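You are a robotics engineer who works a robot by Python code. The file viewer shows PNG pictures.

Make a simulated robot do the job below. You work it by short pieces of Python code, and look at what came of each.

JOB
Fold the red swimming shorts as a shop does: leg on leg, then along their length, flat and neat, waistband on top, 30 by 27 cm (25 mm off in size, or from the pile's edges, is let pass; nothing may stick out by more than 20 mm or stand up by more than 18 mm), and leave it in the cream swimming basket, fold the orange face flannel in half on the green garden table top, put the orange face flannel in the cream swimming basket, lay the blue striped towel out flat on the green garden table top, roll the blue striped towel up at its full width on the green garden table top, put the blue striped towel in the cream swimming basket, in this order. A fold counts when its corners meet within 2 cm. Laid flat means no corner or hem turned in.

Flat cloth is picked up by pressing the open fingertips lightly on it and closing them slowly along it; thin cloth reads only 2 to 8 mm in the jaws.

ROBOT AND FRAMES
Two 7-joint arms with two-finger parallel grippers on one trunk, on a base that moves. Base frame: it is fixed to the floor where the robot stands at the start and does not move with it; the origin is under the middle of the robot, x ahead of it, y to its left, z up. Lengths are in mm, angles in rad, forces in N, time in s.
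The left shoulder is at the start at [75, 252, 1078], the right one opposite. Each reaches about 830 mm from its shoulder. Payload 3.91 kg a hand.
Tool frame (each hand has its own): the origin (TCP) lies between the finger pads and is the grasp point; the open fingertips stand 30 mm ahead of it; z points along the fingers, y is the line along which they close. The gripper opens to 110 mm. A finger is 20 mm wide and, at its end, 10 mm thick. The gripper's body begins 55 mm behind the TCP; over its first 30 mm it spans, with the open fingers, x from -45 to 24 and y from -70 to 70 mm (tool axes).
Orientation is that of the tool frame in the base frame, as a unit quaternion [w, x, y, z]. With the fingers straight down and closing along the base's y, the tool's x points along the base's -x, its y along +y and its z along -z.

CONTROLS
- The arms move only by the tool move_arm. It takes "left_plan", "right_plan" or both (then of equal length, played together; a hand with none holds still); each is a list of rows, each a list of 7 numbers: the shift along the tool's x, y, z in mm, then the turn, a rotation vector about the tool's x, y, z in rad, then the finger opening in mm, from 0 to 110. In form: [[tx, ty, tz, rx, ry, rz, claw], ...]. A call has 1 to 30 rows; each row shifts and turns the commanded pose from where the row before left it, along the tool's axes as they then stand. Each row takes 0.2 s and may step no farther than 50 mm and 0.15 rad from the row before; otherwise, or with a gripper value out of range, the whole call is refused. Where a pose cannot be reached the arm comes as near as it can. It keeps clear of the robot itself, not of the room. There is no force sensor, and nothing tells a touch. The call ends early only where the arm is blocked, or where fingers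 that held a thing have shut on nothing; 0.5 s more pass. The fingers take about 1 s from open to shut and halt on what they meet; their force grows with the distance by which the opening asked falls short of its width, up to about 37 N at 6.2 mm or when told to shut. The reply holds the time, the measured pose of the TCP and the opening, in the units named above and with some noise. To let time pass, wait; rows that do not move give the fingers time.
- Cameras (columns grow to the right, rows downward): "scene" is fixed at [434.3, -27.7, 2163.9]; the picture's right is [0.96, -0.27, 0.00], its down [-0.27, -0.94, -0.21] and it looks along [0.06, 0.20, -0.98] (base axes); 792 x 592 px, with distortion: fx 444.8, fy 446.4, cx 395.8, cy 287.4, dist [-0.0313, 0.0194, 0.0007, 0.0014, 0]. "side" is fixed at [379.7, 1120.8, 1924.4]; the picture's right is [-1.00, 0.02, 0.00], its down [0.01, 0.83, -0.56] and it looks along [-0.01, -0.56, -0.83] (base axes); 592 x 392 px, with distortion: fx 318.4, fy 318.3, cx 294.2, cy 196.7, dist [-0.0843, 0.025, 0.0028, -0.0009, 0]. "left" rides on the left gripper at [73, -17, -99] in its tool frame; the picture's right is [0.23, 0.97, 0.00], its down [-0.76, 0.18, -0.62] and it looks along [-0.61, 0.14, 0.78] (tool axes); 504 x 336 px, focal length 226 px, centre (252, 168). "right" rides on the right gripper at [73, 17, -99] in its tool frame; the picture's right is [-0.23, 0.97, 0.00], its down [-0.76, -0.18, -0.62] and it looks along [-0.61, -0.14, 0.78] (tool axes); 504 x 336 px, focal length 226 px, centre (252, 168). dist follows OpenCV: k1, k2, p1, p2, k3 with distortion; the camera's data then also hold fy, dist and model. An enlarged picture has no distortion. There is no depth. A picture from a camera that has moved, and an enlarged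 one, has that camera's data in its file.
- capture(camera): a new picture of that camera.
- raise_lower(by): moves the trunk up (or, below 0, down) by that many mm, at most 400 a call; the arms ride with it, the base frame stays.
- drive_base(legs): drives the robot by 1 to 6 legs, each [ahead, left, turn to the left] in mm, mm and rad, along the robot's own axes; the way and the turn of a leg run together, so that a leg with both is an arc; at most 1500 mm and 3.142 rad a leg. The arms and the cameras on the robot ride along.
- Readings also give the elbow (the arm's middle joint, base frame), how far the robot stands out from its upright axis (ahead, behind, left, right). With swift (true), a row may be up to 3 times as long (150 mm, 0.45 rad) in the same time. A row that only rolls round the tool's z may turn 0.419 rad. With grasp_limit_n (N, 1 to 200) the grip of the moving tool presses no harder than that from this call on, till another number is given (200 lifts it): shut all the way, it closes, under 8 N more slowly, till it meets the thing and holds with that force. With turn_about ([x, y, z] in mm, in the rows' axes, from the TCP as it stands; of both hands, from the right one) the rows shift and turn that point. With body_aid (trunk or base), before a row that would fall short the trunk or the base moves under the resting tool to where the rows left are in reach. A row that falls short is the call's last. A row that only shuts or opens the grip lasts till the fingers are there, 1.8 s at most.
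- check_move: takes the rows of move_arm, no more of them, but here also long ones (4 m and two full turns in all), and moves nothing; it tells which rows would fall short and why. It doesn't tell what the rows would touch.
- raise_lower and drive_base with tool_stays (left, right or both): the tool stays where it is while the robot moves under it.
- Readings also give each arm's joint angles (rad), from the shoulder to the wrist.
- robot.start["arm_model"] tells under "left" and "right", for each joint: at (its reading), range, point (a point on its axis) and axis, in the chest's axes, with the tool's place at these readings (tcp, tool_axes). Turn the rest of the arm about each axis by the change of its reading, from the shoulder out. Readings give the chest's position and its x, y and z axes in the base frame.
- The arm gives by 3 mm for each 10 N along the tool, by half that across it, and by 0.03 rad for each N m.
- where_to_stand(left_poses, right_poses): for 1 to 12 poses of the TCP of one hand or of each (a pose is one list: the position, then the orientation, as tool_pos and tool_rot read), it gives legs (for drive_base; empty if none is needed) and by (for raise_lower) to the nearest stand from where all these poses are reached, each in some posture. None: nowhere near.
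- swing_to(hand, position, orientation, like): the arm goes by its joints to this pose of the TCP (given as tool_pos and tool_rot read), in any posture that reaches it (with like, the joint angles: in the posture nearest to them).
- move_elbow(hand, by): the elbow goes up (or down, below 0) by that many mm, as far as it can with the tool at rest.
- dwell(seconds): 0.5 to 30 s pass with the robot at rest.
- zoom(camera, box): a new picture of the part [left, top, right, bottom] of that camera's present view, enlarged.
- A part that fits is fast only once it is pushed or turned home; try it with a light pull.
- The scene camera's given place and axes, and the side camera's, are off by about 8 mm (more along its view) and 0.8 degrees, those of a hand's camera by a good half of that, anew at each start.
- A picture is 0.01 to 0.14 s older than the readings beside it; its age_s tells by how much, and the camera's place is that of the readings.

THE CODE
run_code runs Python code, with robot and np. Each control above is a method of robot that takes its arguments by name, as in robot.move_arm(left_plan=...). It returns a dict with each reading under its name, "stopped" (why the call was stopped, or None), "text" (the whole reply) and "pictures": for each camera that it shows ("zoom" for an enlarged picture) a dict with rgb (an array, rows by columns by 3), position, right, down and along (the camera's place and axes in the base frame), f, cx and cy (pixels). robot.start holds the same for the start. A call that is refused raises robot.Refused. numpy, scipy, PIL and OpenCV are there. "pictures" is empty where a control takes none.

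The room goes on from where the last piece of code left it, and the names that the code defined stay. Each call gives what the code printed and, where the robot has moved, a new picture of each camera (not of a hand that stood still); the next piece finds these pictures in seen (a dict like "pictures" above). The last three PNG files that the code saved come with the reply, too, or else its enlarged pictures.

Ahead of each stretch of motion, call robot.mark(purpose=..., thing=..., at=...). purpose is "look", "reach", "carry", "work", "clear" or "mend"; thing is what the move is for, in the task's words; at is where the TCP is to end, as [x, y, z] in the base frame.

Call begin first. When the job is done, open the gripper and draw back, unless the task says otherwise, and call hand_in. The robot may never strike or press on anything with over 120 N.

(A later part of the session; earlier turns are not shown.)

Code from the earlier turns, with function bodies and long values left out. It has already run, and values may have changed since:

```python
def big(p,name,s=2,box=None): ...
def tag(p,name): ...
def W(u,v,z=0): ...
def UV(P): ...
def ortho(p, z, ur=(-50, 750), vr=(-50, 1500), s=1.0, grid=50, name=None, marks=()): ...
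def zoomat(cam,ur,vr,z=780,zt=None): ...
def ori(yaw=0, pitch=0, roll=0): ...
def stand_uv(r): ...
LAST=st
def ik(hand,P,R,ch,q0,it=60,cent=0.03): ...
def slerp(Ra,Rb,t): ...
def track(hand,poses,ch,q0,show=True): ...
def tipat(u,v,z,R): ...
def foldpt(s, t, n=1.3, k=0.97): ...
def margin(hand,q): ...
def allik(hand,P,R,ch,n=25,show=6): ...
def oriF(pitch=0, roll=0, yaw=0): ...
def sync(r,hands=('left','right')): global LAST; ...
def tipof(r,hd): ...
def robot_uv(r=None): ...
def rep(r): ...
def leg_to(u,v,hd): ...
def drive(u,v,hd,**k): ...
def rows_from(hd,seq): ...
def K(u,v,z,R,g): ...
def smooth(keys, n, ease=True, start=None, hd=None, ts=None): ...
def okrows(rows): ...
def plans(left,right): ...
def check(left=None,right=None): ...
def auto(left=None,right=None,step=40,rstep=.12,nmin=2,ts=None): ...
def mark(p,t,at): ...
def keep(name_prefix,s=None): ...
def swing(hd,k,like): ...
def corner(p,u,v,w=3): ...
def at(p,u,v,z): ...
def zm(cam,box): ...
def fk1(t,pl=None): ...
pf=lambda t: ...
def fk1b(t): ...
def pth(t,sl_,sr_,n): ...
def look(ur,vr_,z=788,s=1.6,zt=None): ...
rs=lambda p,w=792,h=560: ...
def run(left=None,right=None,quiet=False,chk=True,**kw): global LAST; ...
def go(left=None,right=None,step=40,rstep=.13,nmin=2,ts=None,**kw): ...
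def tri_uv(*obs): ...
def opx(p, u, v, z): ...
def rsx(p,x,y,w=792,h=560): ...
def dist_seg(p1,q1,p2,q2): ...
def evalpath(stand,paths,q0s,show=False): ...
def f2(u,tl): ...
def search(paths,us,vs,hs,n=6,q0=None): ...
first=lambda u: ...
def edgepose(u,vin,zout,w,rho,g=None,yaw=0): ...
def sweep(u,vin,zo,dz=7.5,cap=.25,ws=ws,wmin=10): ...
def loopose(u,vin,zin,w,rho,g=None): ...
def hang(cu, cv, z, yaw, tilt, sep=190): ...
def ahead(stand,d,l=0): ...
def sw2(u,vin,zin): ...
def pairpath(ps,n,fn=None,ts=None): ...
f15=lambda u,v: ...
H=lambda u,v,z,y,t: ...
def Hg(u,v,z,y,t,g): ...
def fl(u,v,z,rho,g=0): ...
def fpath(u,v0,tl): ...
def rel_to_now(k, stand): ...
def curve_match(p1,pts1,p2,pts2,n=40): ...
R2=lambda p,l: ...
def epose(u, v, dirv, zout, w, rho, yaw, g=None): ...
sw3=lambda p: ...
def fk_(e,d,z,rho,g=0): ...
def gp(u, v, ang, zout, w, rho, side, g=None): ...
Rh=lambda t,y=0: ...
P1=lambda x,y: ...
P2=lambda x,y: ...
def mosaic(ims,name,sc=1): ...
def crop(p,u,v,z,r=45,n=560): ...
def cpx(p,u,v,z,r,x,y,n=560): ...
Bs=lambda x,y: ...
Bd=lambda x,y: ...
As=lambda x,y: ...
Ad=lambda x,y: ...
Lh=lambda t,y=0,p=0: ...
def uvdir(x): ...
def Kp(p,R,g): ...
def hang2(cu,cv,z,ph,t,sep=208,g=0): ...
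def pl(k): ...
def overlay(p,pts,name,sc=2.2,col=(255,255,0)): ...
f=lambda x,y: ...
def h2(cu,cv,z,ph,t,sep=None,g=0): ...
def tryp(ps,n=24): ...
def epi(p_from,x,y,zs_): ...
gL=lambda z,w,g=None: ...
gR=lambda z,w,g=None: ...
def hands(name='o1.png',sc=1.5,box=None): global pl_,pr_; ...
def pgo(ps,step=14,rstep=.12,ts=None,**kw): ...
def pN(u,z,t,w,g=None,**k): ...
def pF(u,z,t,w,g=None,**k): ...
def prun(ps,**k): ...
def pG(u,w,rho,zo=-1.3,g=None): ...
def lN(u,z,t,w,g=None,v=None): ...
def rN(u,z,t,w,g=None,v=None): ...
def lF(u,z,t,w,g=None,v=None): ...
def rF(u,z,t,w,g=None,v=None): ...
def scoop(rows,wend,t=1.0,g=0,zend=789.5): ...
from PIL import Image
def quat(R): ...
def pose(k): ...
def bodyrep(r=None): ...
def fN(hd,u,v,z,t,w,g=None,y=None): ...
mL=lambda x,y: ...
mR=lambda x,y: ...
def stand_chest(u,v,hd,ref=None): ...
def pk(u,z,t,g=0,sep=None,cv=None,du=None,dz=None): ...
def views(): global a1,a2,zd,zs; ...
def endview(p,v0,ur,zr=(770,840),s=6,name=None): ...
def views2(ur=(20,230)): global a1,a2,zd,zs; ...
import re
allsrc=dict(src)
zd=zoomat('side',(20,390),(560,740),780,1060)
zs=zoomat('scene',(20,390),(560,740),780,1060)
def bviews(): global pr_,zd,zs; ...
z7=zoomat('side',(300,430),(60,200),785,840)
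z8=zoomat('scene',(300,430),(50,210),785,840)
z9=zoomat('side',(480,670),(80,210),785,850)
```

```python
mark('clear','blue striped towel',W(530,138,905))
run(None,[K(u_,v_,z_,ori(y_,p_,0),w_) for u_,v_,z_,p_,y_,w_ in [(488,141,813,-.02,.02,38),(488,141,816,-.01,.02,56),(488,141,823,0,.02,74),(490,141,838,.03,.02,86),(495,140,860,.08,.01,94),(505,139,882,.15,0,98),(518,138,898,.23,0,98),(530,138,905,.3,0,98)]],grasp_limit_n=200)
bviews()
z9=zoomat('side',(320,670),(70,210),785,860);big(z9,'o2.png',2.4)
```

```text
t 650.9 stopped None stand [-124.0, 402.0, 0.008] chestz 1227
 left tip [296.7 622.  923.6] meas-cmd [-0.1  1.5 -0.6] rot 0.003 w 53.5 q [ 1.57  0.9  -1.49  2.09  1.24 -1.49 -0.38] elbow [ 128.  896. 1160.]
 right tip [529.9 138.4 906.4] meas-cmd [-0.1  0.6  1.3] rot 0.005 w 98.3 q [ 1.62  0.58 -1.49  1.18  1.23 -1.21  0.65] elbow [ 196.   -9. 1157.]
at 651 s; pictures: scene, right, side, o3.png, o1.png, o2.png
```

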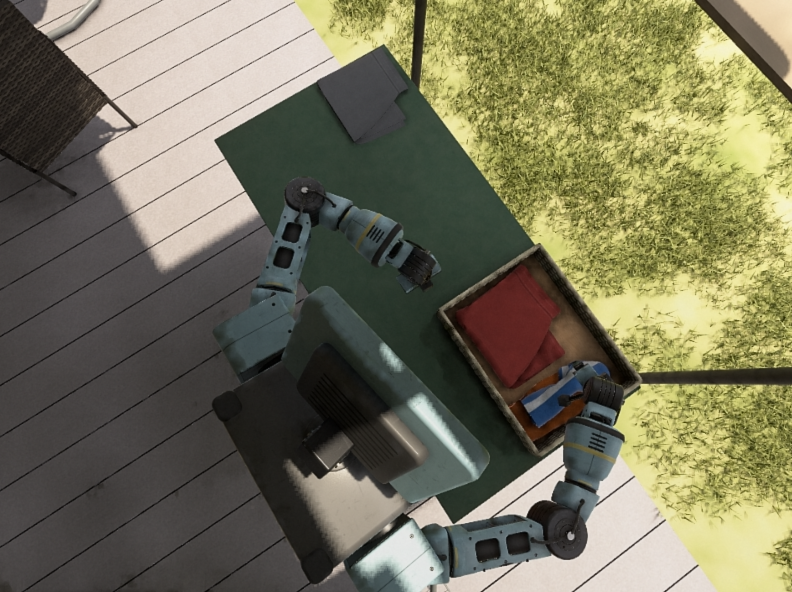

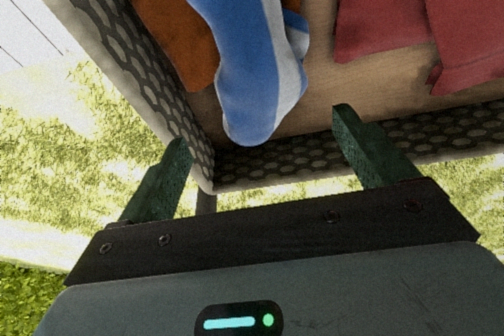

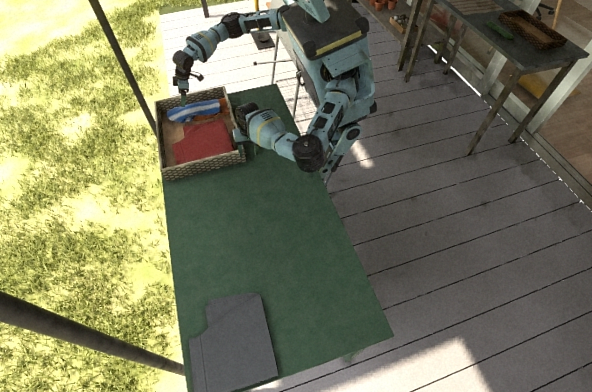

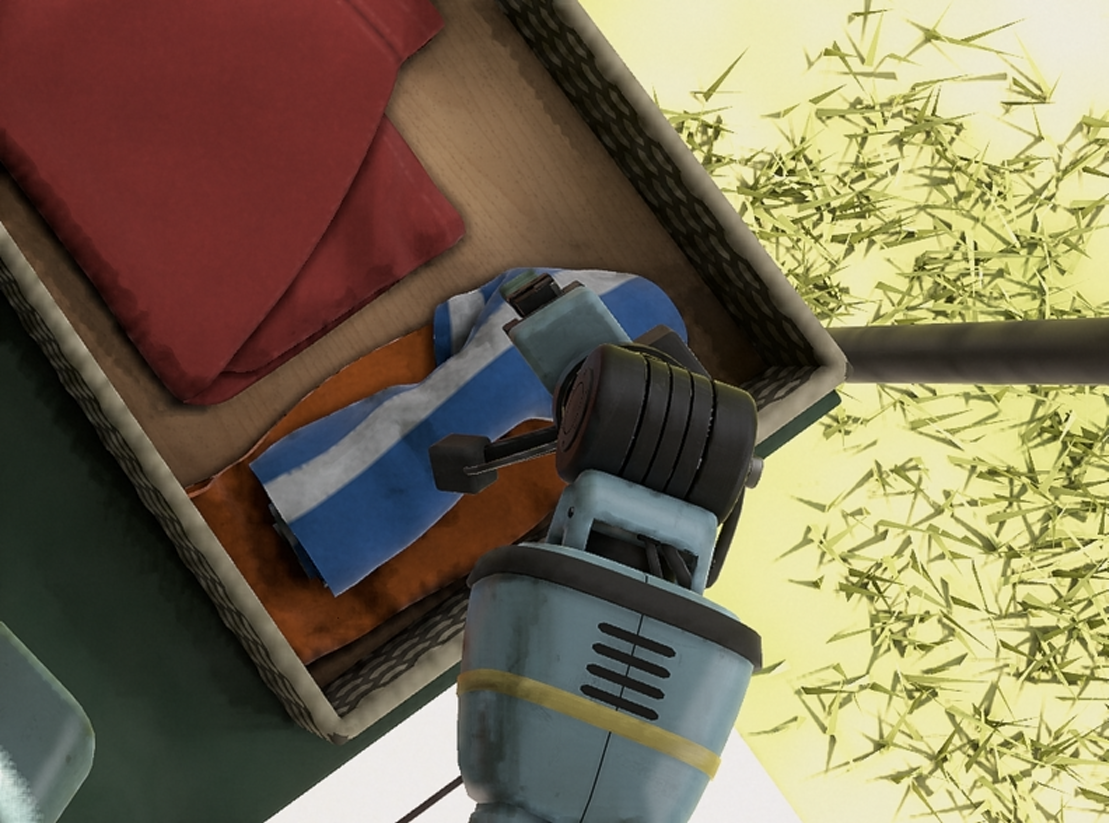

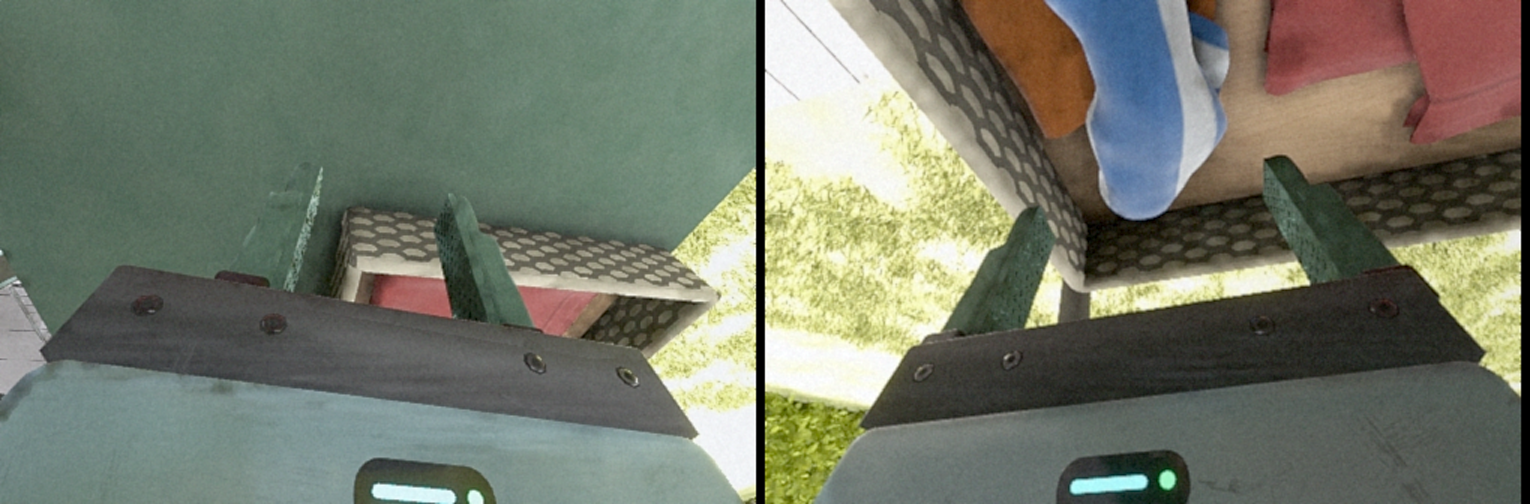

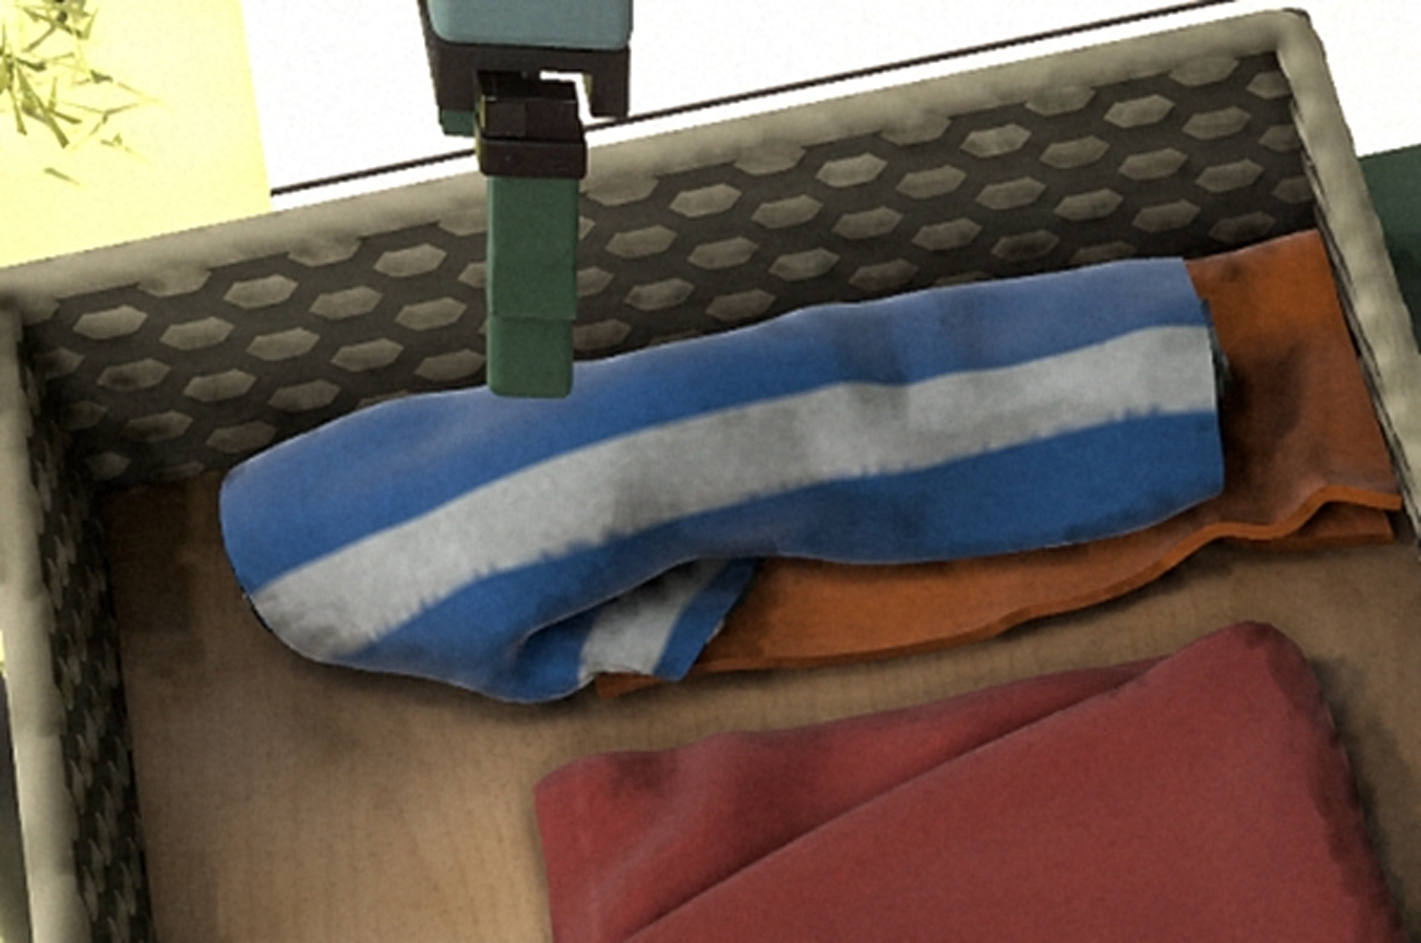

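```python
zr=tag(robot.zoom(camera='right',box=[160,0,385,150])['pictures']['zoom'],'right');big(zr,'o1.png',2.4)
mosaic([ortho(zr,z_,(500,660),(50,220),3.5,name='tmp.png',grid=20)*0+np.array(Image.open('tmp.png').convert('RGB')) if False else ortho(zr,z_,(500,660),(50,220),3.5) for z_ in (800,)],'o3.png',1) if False else None
ortho(zr,825,(490,660),(50,220),5,name='o3.png',grid=20)
z8=zoomat('scene',(480,660),(60,210),785,860);ortho(z8,815,(490,660),(50,220),5,name='o2.png',grid=20)
```

```text
at 651 s; pictures: o1.png, o3.png, o2.png
```

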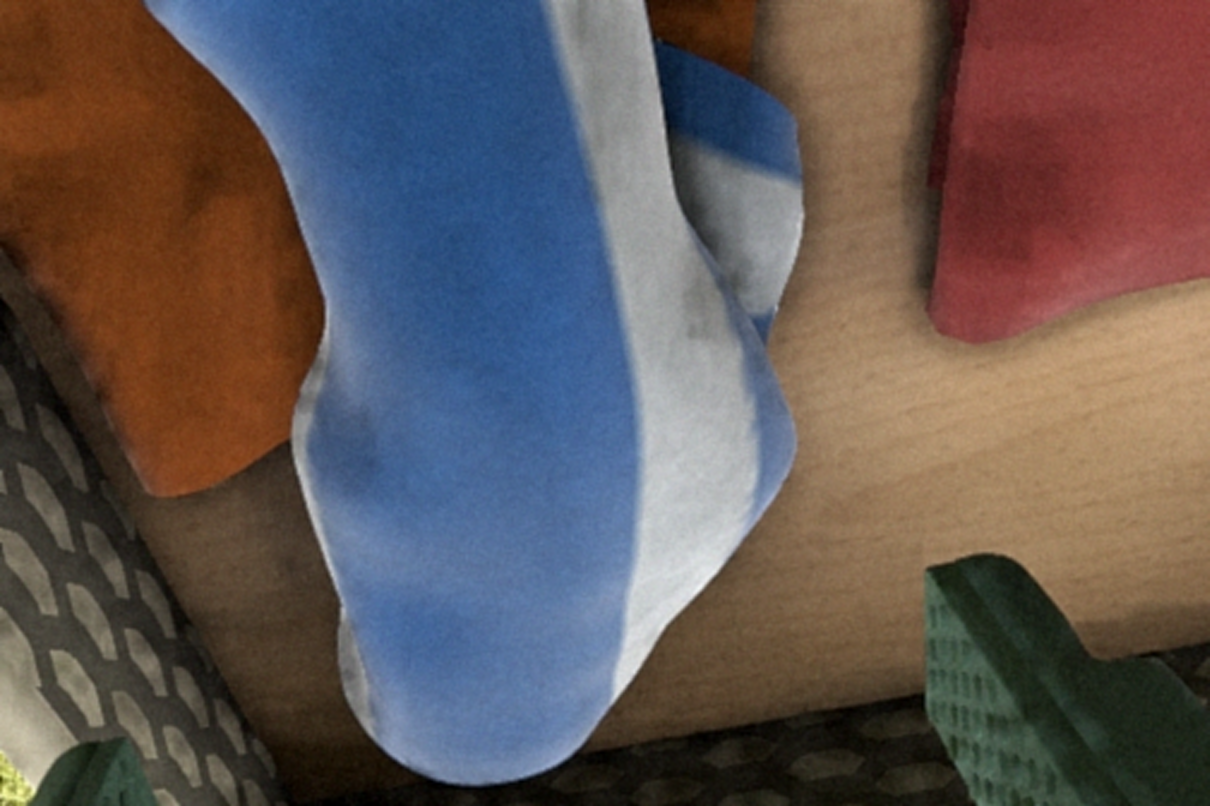

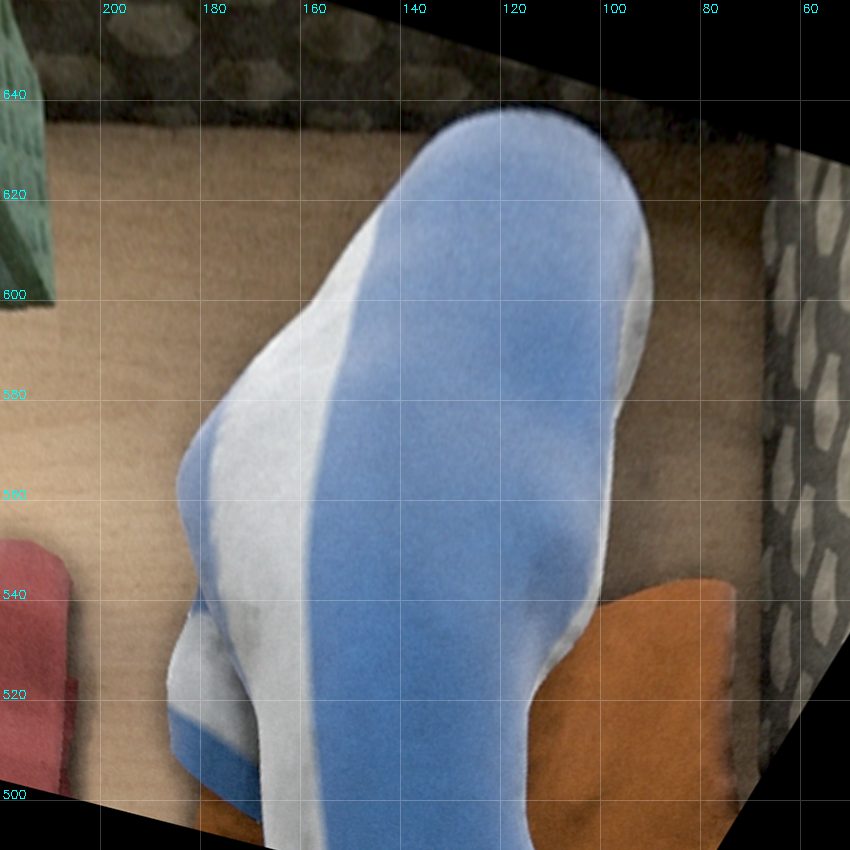

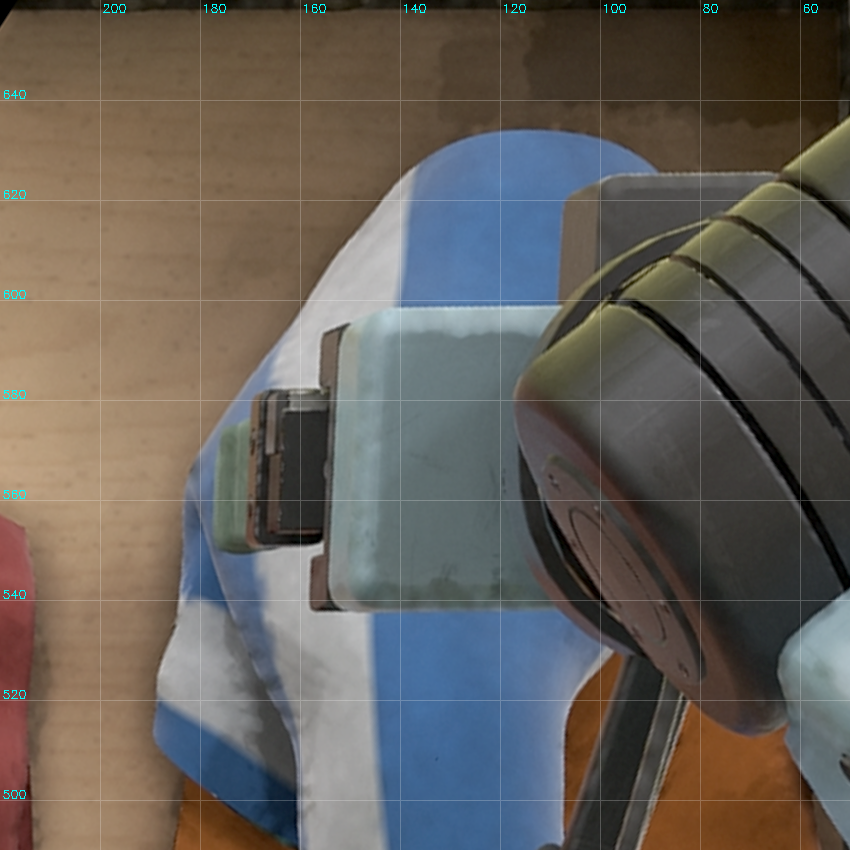

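```python
for k in sorted(allsrc,key=lambda s:int(s[4:])):
    for m in re.findall(r'drive\([^)]*\)|raise_lower\([^)]*\)',allsrc[k]): print(k,m,end='; ')
print()
qR=np.array(LAST['right_joint angles'])
pathT=[K(u_,v_,z_,ori(0,p_,0),20) for u_,v_,z_,p_ in [(590,122,870,-.2),(586,122,800,-.25),(620,122,801,.45),(612,98,870,.7),(622,142,801,.3)]]
for st in [(-124,402,0),(-135,380,.4),(-140,380,.5),(-140,360,.6),(-150,330,.7),(-150,300,.6)]:
    print(st,evalpath(st,{'right':pathT},{'right':qR}))
print(evalpath((-140,340,.6),{'right':pathT},{'right':qR},show=True))
w_=robot.where_to_stand(right_poses=[pose(k) for k in pathT]);print(w_['text'] if isinstance(w_,dict) and 'text' in w_ else w_)
zq=tag(robot.zoom(camera='side',box=[250,60,430,240])['pictures']['zoom'],'side');big(zq,'o1.png',2)
```

```text
code12 drive(u,v,hd,**k); code12 drive(-125,860,.15); code22 drive(-425,865,-.06,tool_stays='both'); code45 drive(-295,860,-.5); code50 drive(-235,1160,-.57,tool_stays='both'); code57 drive(-275,1000,-.48,tool_stays='both'); code64 drive(-122,365,0.0); code74 drive(*SF); code86 drive(-125,385,0); code104 drive(*S1); code110 raise_lower(by=130); code114 drive(*S2); code171 raise_lower(by=-320); code173 raise_lower(by=-150); code174 raise_lower(by=-50); code179 raise_lower(by=400); code182 raise_lower(by=63); code182 drive(-315,900,0); 
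(-124, 402, 0) (np.float64(-0.08), np.float64(99.8), 999, 256)
(-135, 380, 0.4) (np.float64(-0.06), np.float64(30.3), 999, 301)
(-140, 380, 0.5) (np.float64(-0.07), np.float64(17.9), 999, 314)
(-140, 360, 0.6) (np.float64(-0.06), np.float64(1.6), 999, 324)
(-150, 330, 0.7) (np.float64(0.22), np.float64(0.4), 999, 347)
(-150, 300, 0.6) (np.float64(-0.06), np.float64(8.2), 999, 314)
right [596. 122. 899.] [ 1.54  0.99 -1.43  0.75  1.62 -1.54  0.34] err 0 m 0.47 elb [ 228. -514.   -3.] wr [ 518. -617.   14.]
right [593. 122. 829.] [ 1.44  0.72 -1.33  0.23  1.56 -1.5   0.07] err 1 m -0.02 elb [ 289. -449.  -29.] wr [ 544. -620.  -53.]
right [607. 122. 828.] [ 1.25  1.23 -1.41  1.33  1.06 -0.8   0.95] err 0 m 1.08 elb [ 153. -556.  -40.] wr [ 457. -555.  -94.]
right [593.  98. 893.] [ 1.21  1.45 -1.39  1.66  0.68 -0.75  1.31] err 0 m 0.86 elb [  88. -579.  -20.] wr [ 390. -544.  -74.]
right [613. 142. 830.] [ 1.31  1.13 -1.39  1.18  1.26 -0.95  0.76] err 0 m 0.93 elb [ 184. -541.  -39.] wr [ 490. -557.  -72.]
(np.float64(-0.02), np.float64(0.7), 999, 323)
legs: [[0.0, 0.0, 0.524]]
by: -100.0
at 651 s; pictures: scene, side, o1.png
```

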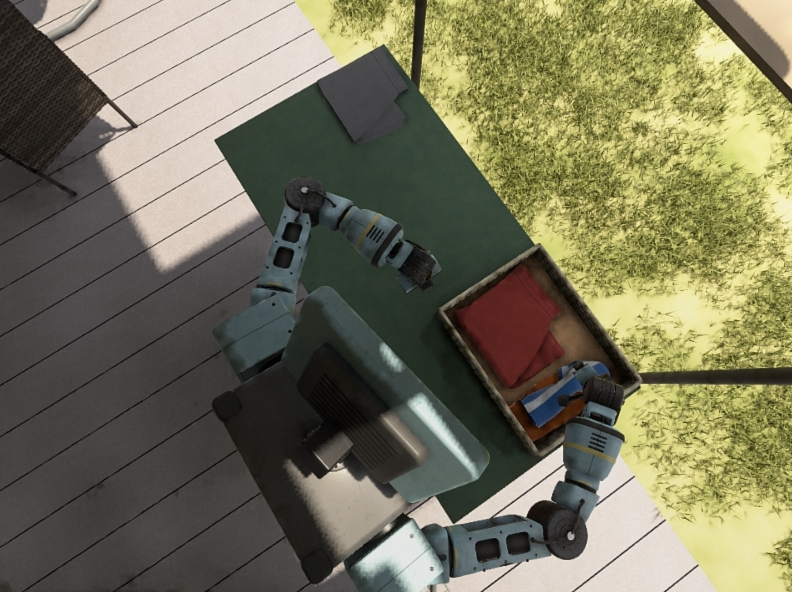

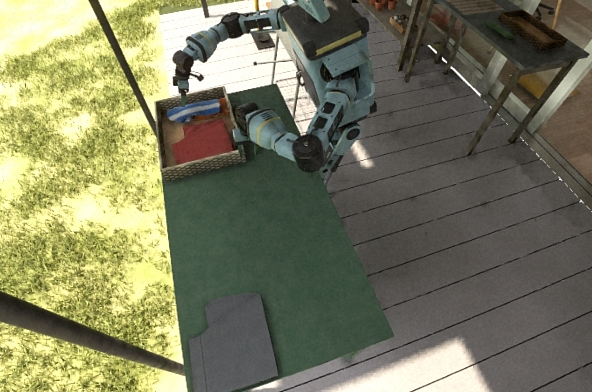

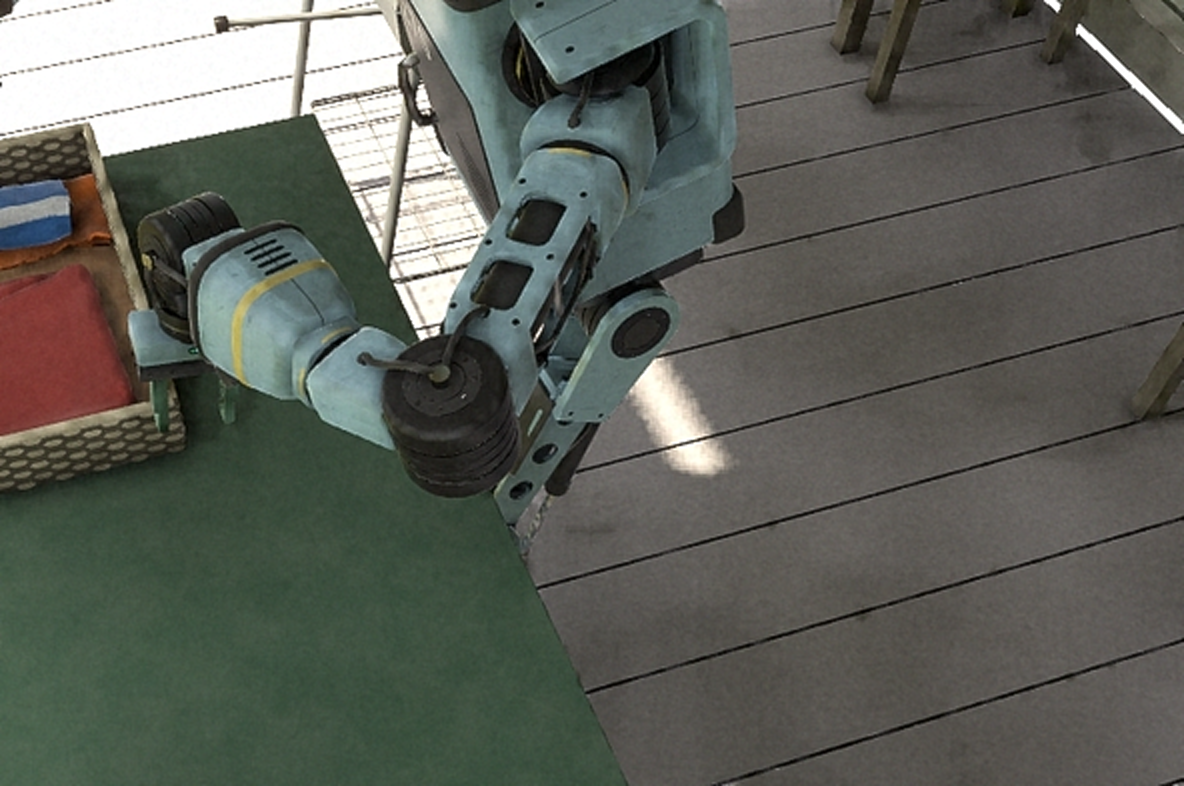

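```python
for p_ in (.3,.2,.1,0,-.1,-.2):
    k_=K(582,122,800,ori(0,p_,0),100)
    w_=robot.where_to_stand(right_poses=[pose(k_)])
    ck=robot.check_move(**plans(None,[k_]))
    print(p_,w_['text'].replace('\n',' '),'|',ck['text'][:260].replace('\n',' '))
```

```text
0.3 legs: [[75.0, 0.0, 0.0]] by: -100.0 | every row is in reach
0.2 legs: [[0.0, 0.0, 0.262]] by: -200.0 | right hand would fall short: row 1 (row 1: the arm is stretched; short by 22.0 mm and 0.017 rad; the last pose is in reach with the trunk moved by -150.0 mm; with body_aid the robot looks for a place from which the rows are in reach)
0.1 legs: [[0.0, 0.0, 0.524]] by: -100.0 | right hand would fall short: row 1 (row 1: the arm is stretched; short by 39.0 mm and 0.07 rad; the last pose is in reach with the trunk moved by -50.0 mm; with body_aid the robot looks for a place from which the rows are in reach)
0 legs: [[0.0, -75.0, 0.0], [0.0, 0.0, 0.524]] by: -100.0 | right hand would fall short: row 1 (row 1: the arm is stretched; short by 51.0 mm and 0.122 rad; the last pose is in reach with the trunk moved by -100.0 mm; with body_aid the robot looks for a place from which the rows are in reach)
-0.1 legs: [[0.0, -75.0, 0.0], [0.0, 0.0, 0.524]] by: -100.0 | right hand would fall short: row 1 (row 1: the arm is stretched; short by 62.0 mm and 0.209 rad; the last pose is in reach with the trunk moved by -200.0 mm; with body_aid the robot looks for a place from which the rows are in reach)
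-0.2 legs: [[0.0, 0.0, 0.524]] by: -100.0 | right hand would fall short: row 1 (row 1: the arm is stretched; short by 70.0 mm and 0.262 rad; no clear posture reaches the last pose from here; it does with the base 100.0 mm ahead and 0.0 to the left and the trunk moved by -150.0; with body_aid the robot l
at 651 s; pictures: scene, side
```

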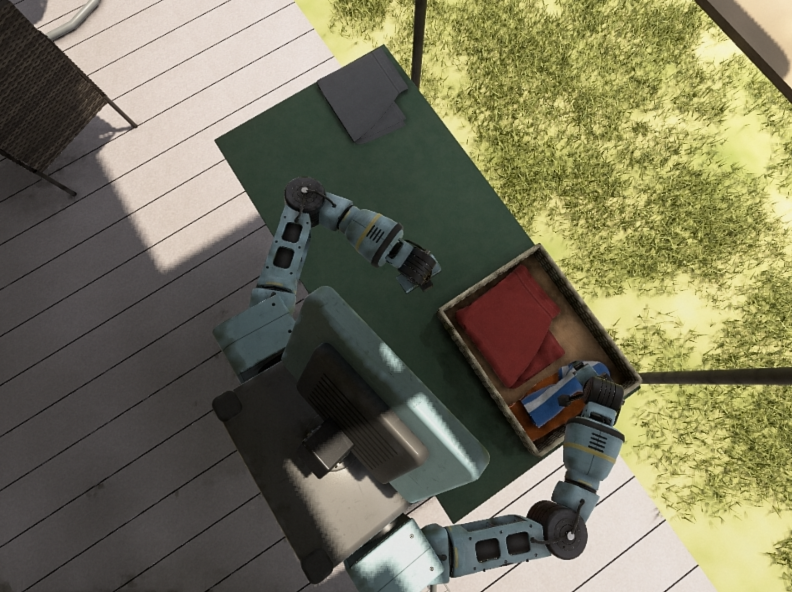

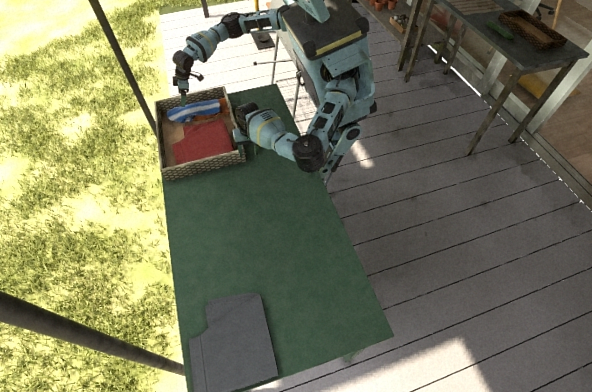

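```python
mark('mend','blue striped towel',W(583,132,799))
r=robot.raise_lower(by=-130,tool_stays='both');sync(r);rep(r)
rows=[K(u_,v_,z_,ori(0,p_,0),w_) for u_,v_,z_,p_,w_ in [(545,137,900,.25,104),(562,135,888,.18,108),(575,133,868,.11,108),(581,132,845,.07,108),(583,132,822,.05,108),(583,132,806,.05,108),(583,132,799,.05,104)]]
print(robot.check_move(**plans(None,rows))['text'][:400])
```

```text
t 653.5 stopped None stand [-124.0, 402.0, 0.006] chestz 1093
 left tip [296.6 621.9 924.8] meas-cmd [0. 0. 0.] rot 0.000 w 53.5 q [ 1.98  0.93 -1.21  2.25  1.56 -1.78 -0.28] elbow [ 168.  903. 1065.]
 right tip [529.2 138.2 907.2] meas-cmd [0. 0. 0.] rot 0.000 w 98.3 q [ 2.04  0.71 -1.36  1.47  1.29 -1.51  0.74] elbow [ 221.  -46. 1070.]
every row is in reach
at 654 s; pictures: scene, side
```

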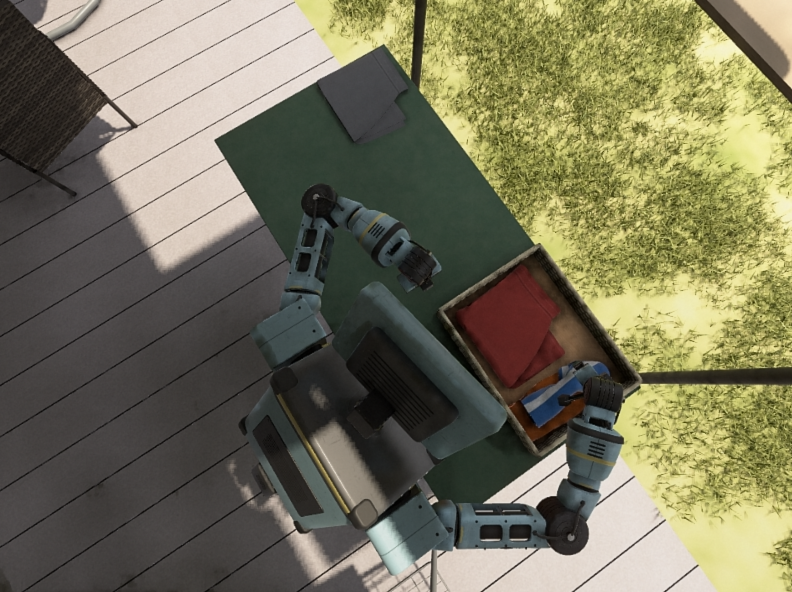

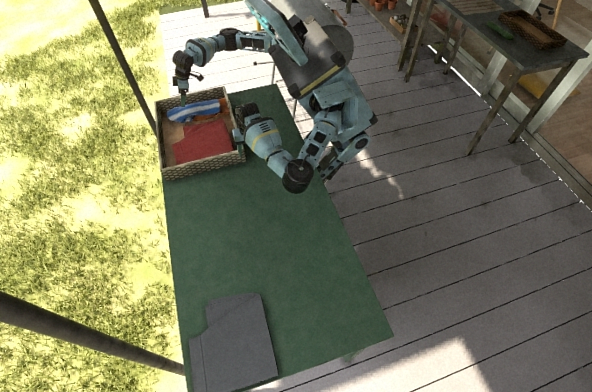

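```python
def mk(pe): return [K(u_,v_,z_,ori(0,.3+(pe-.3)*f_,0),w_) for u_,v_,z_,f_,w_ in [(545,137,900,.2,104),(562,135,888,.45,108),(576,133,868,.72,108),(582,132,845,.92,108),(583,132,822,1,108),(583,132,806,1,108)]]
ok={}
for pe in (0,-.05,-.1,-.15):
    rr=mk(pe);ok[pe]='every row is in reach' in robot.check_move(**plans(None,rr+[K(583,132,798,ori(0,pe,0),100)]))['text']
print(ok)
good=[p for p in ok if ok[p]]
PE=(min(good)+.05) if good else .05
print(PE)
run(None,mk(PE))
bviews()
```

```text
{0: True, -0.05: False, -0.1: False, -0.15: False}
0.05
t 655.4 stopped None stand [-124.0, 402.0, 0.006] chestz 1093
 left tip [296.5 621.9 924.2] meas-cmd [-0.1 -0.1 -0.6] rot 0.000 w 53.5 q [ 1.98  0.93 -1.21  2.26  1.55 -1.78 -0.28] elbow [ 168.  903. 1064.]
 right tip [583.2 132.2 805.1] meas-cmd [ 0.3  0.2 -0.9] rot 0.005 w 107.8 q [ 1.96  0.33 -1.36  0.63  1.35 -1.5   0.3 ] elbow [ 270.   70. 1039.]
at 655 s; pictures: scene, right, side, o2.png, o3.png, o1.png
```

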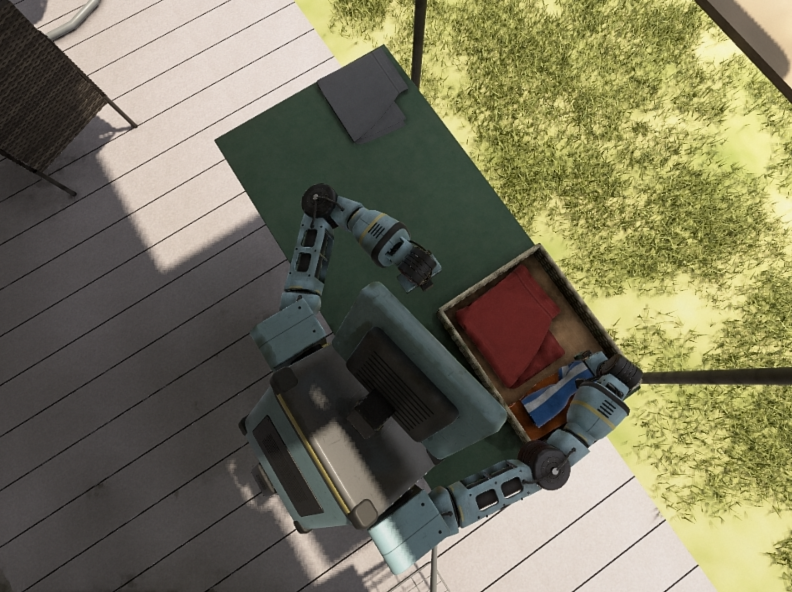

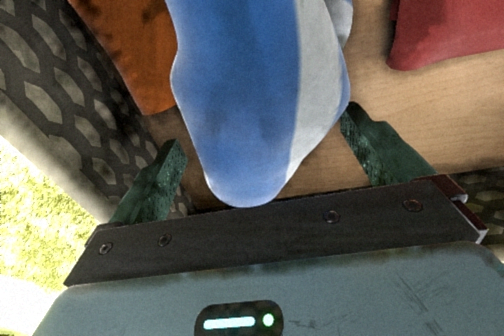

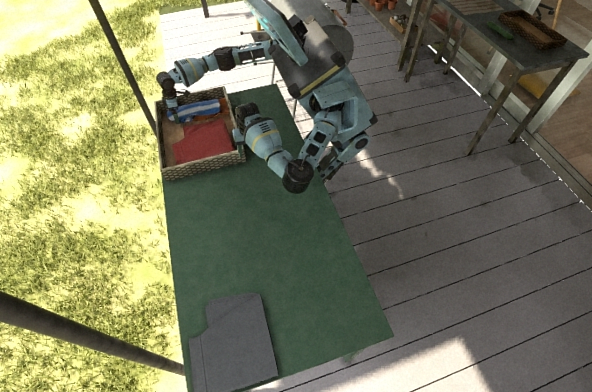

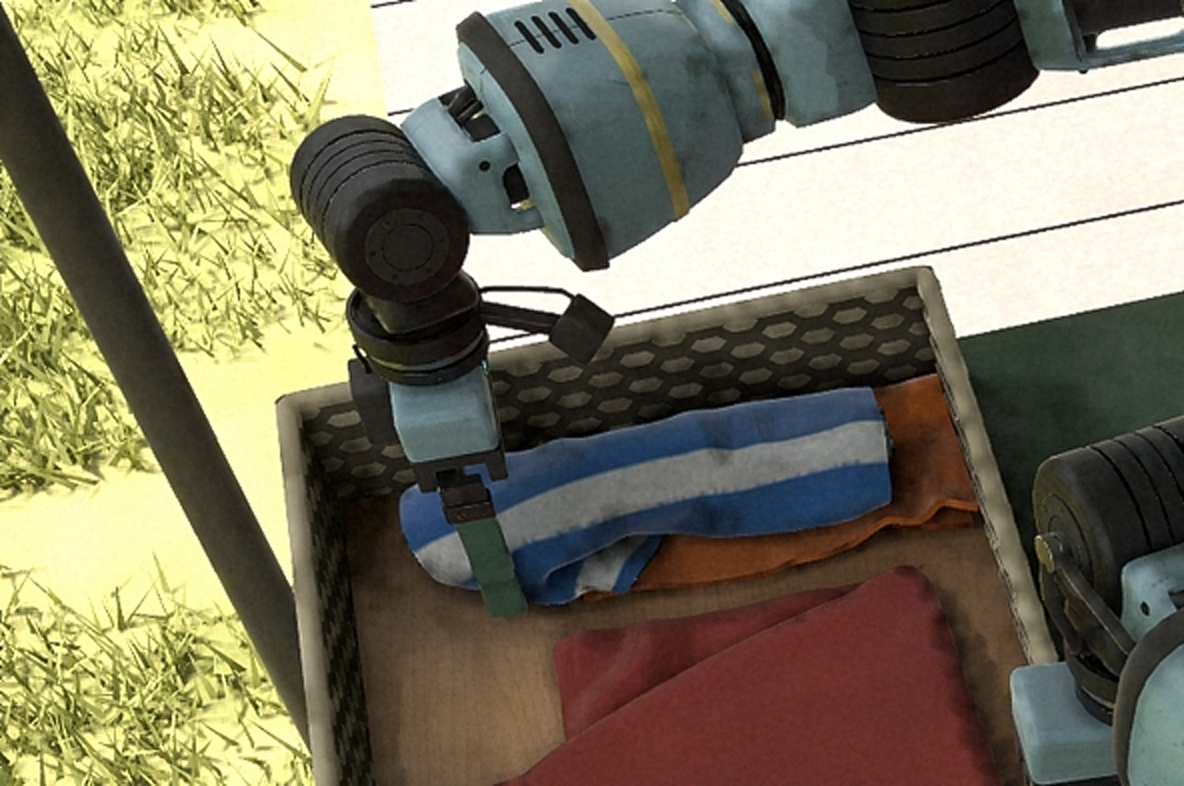

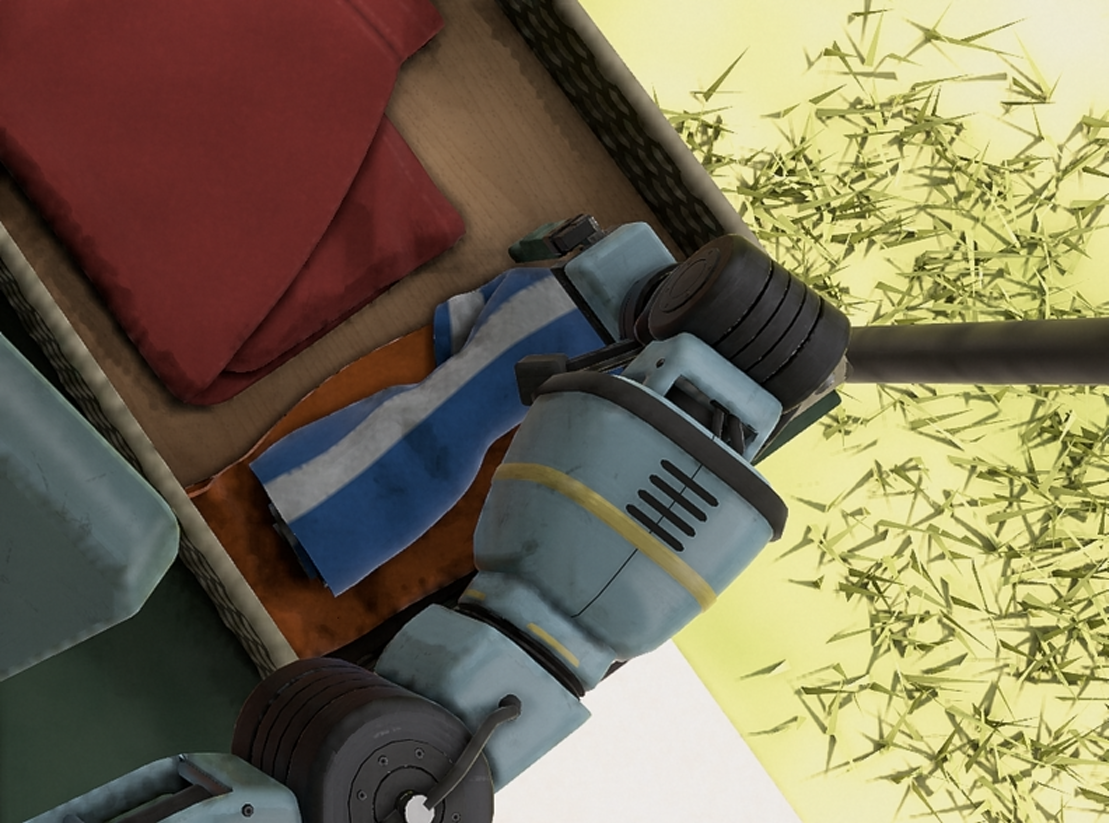

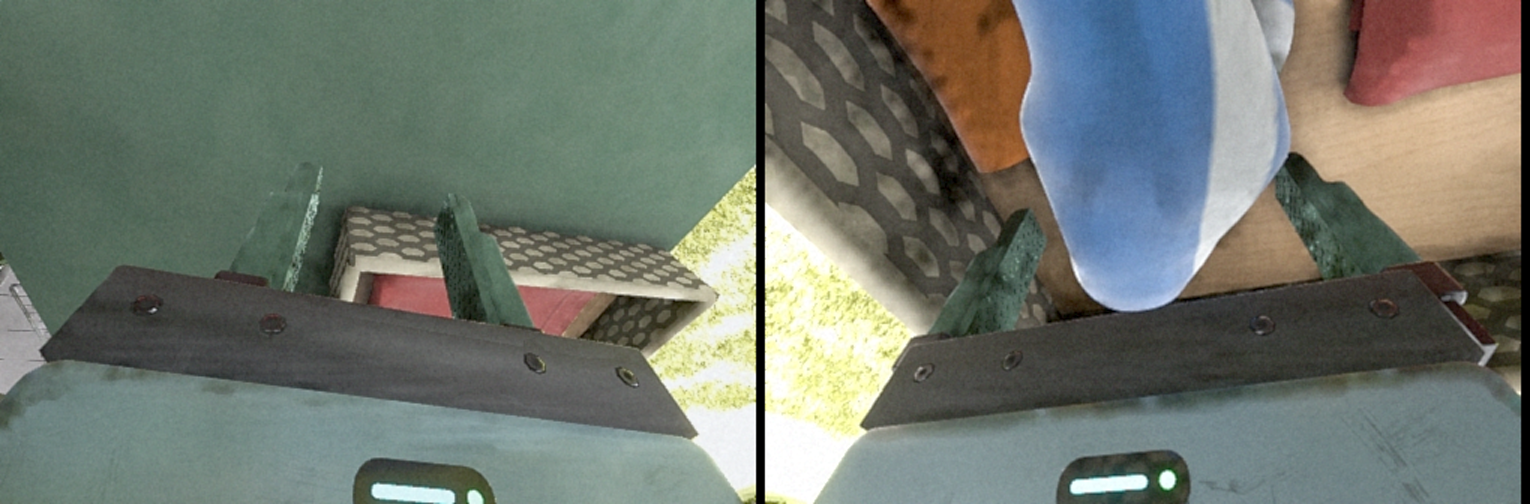

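```python
tp=tri_uv((zd,491/2,616/2),(zs,530/1.4,238/1.4));print(tp)
tp2=tri_uv((zd,526/2,610/2),(zs,510/1.4,251/1.4));print(tp2)
ztrue=(tp[0][2]+tp2[0][2])/2
zg=float(np.clip(806-(ztrue-790.5),800,806));print(zg)
run(None,[K(583,131,zg,ori(0,.05,0),92)],quiet=True)
run(None,[K(583,130,zg,ori(0,.05,0),0)],grasp_limit_n=5)
bviews()
```

```text
(array([592.8, 187.9, 800.2]), [1.6, 1.6])
(array([575.3, 188.9, 800.9]), [0.3, 0.3])
800.0
t 660.8 stopped None stand [-124.0, 402.0, 0.006] chestz 1093
 left tip [296.4 622.  924.1] meas-cmd [-0.2  0.1 -0.7] rot 0.000 w 53.5 q [ 1.98  0.93 -1.21  2.26  1.55 -1.78 -0.28] elbow [ 168.  903. 1064.]
 right tip [583.5 130.3 799.1] meas-cmd [ 0.6  0.2 -0.9] rot 0.005 w 29.0 q [ 1.95  0.33 -1.36  0.62  1.34 -1.49  0.29] elbow [ 271.   71. 1036.]
at 661 s; pictures: scene, right, side, o2.png, o3.png, o1.png
```

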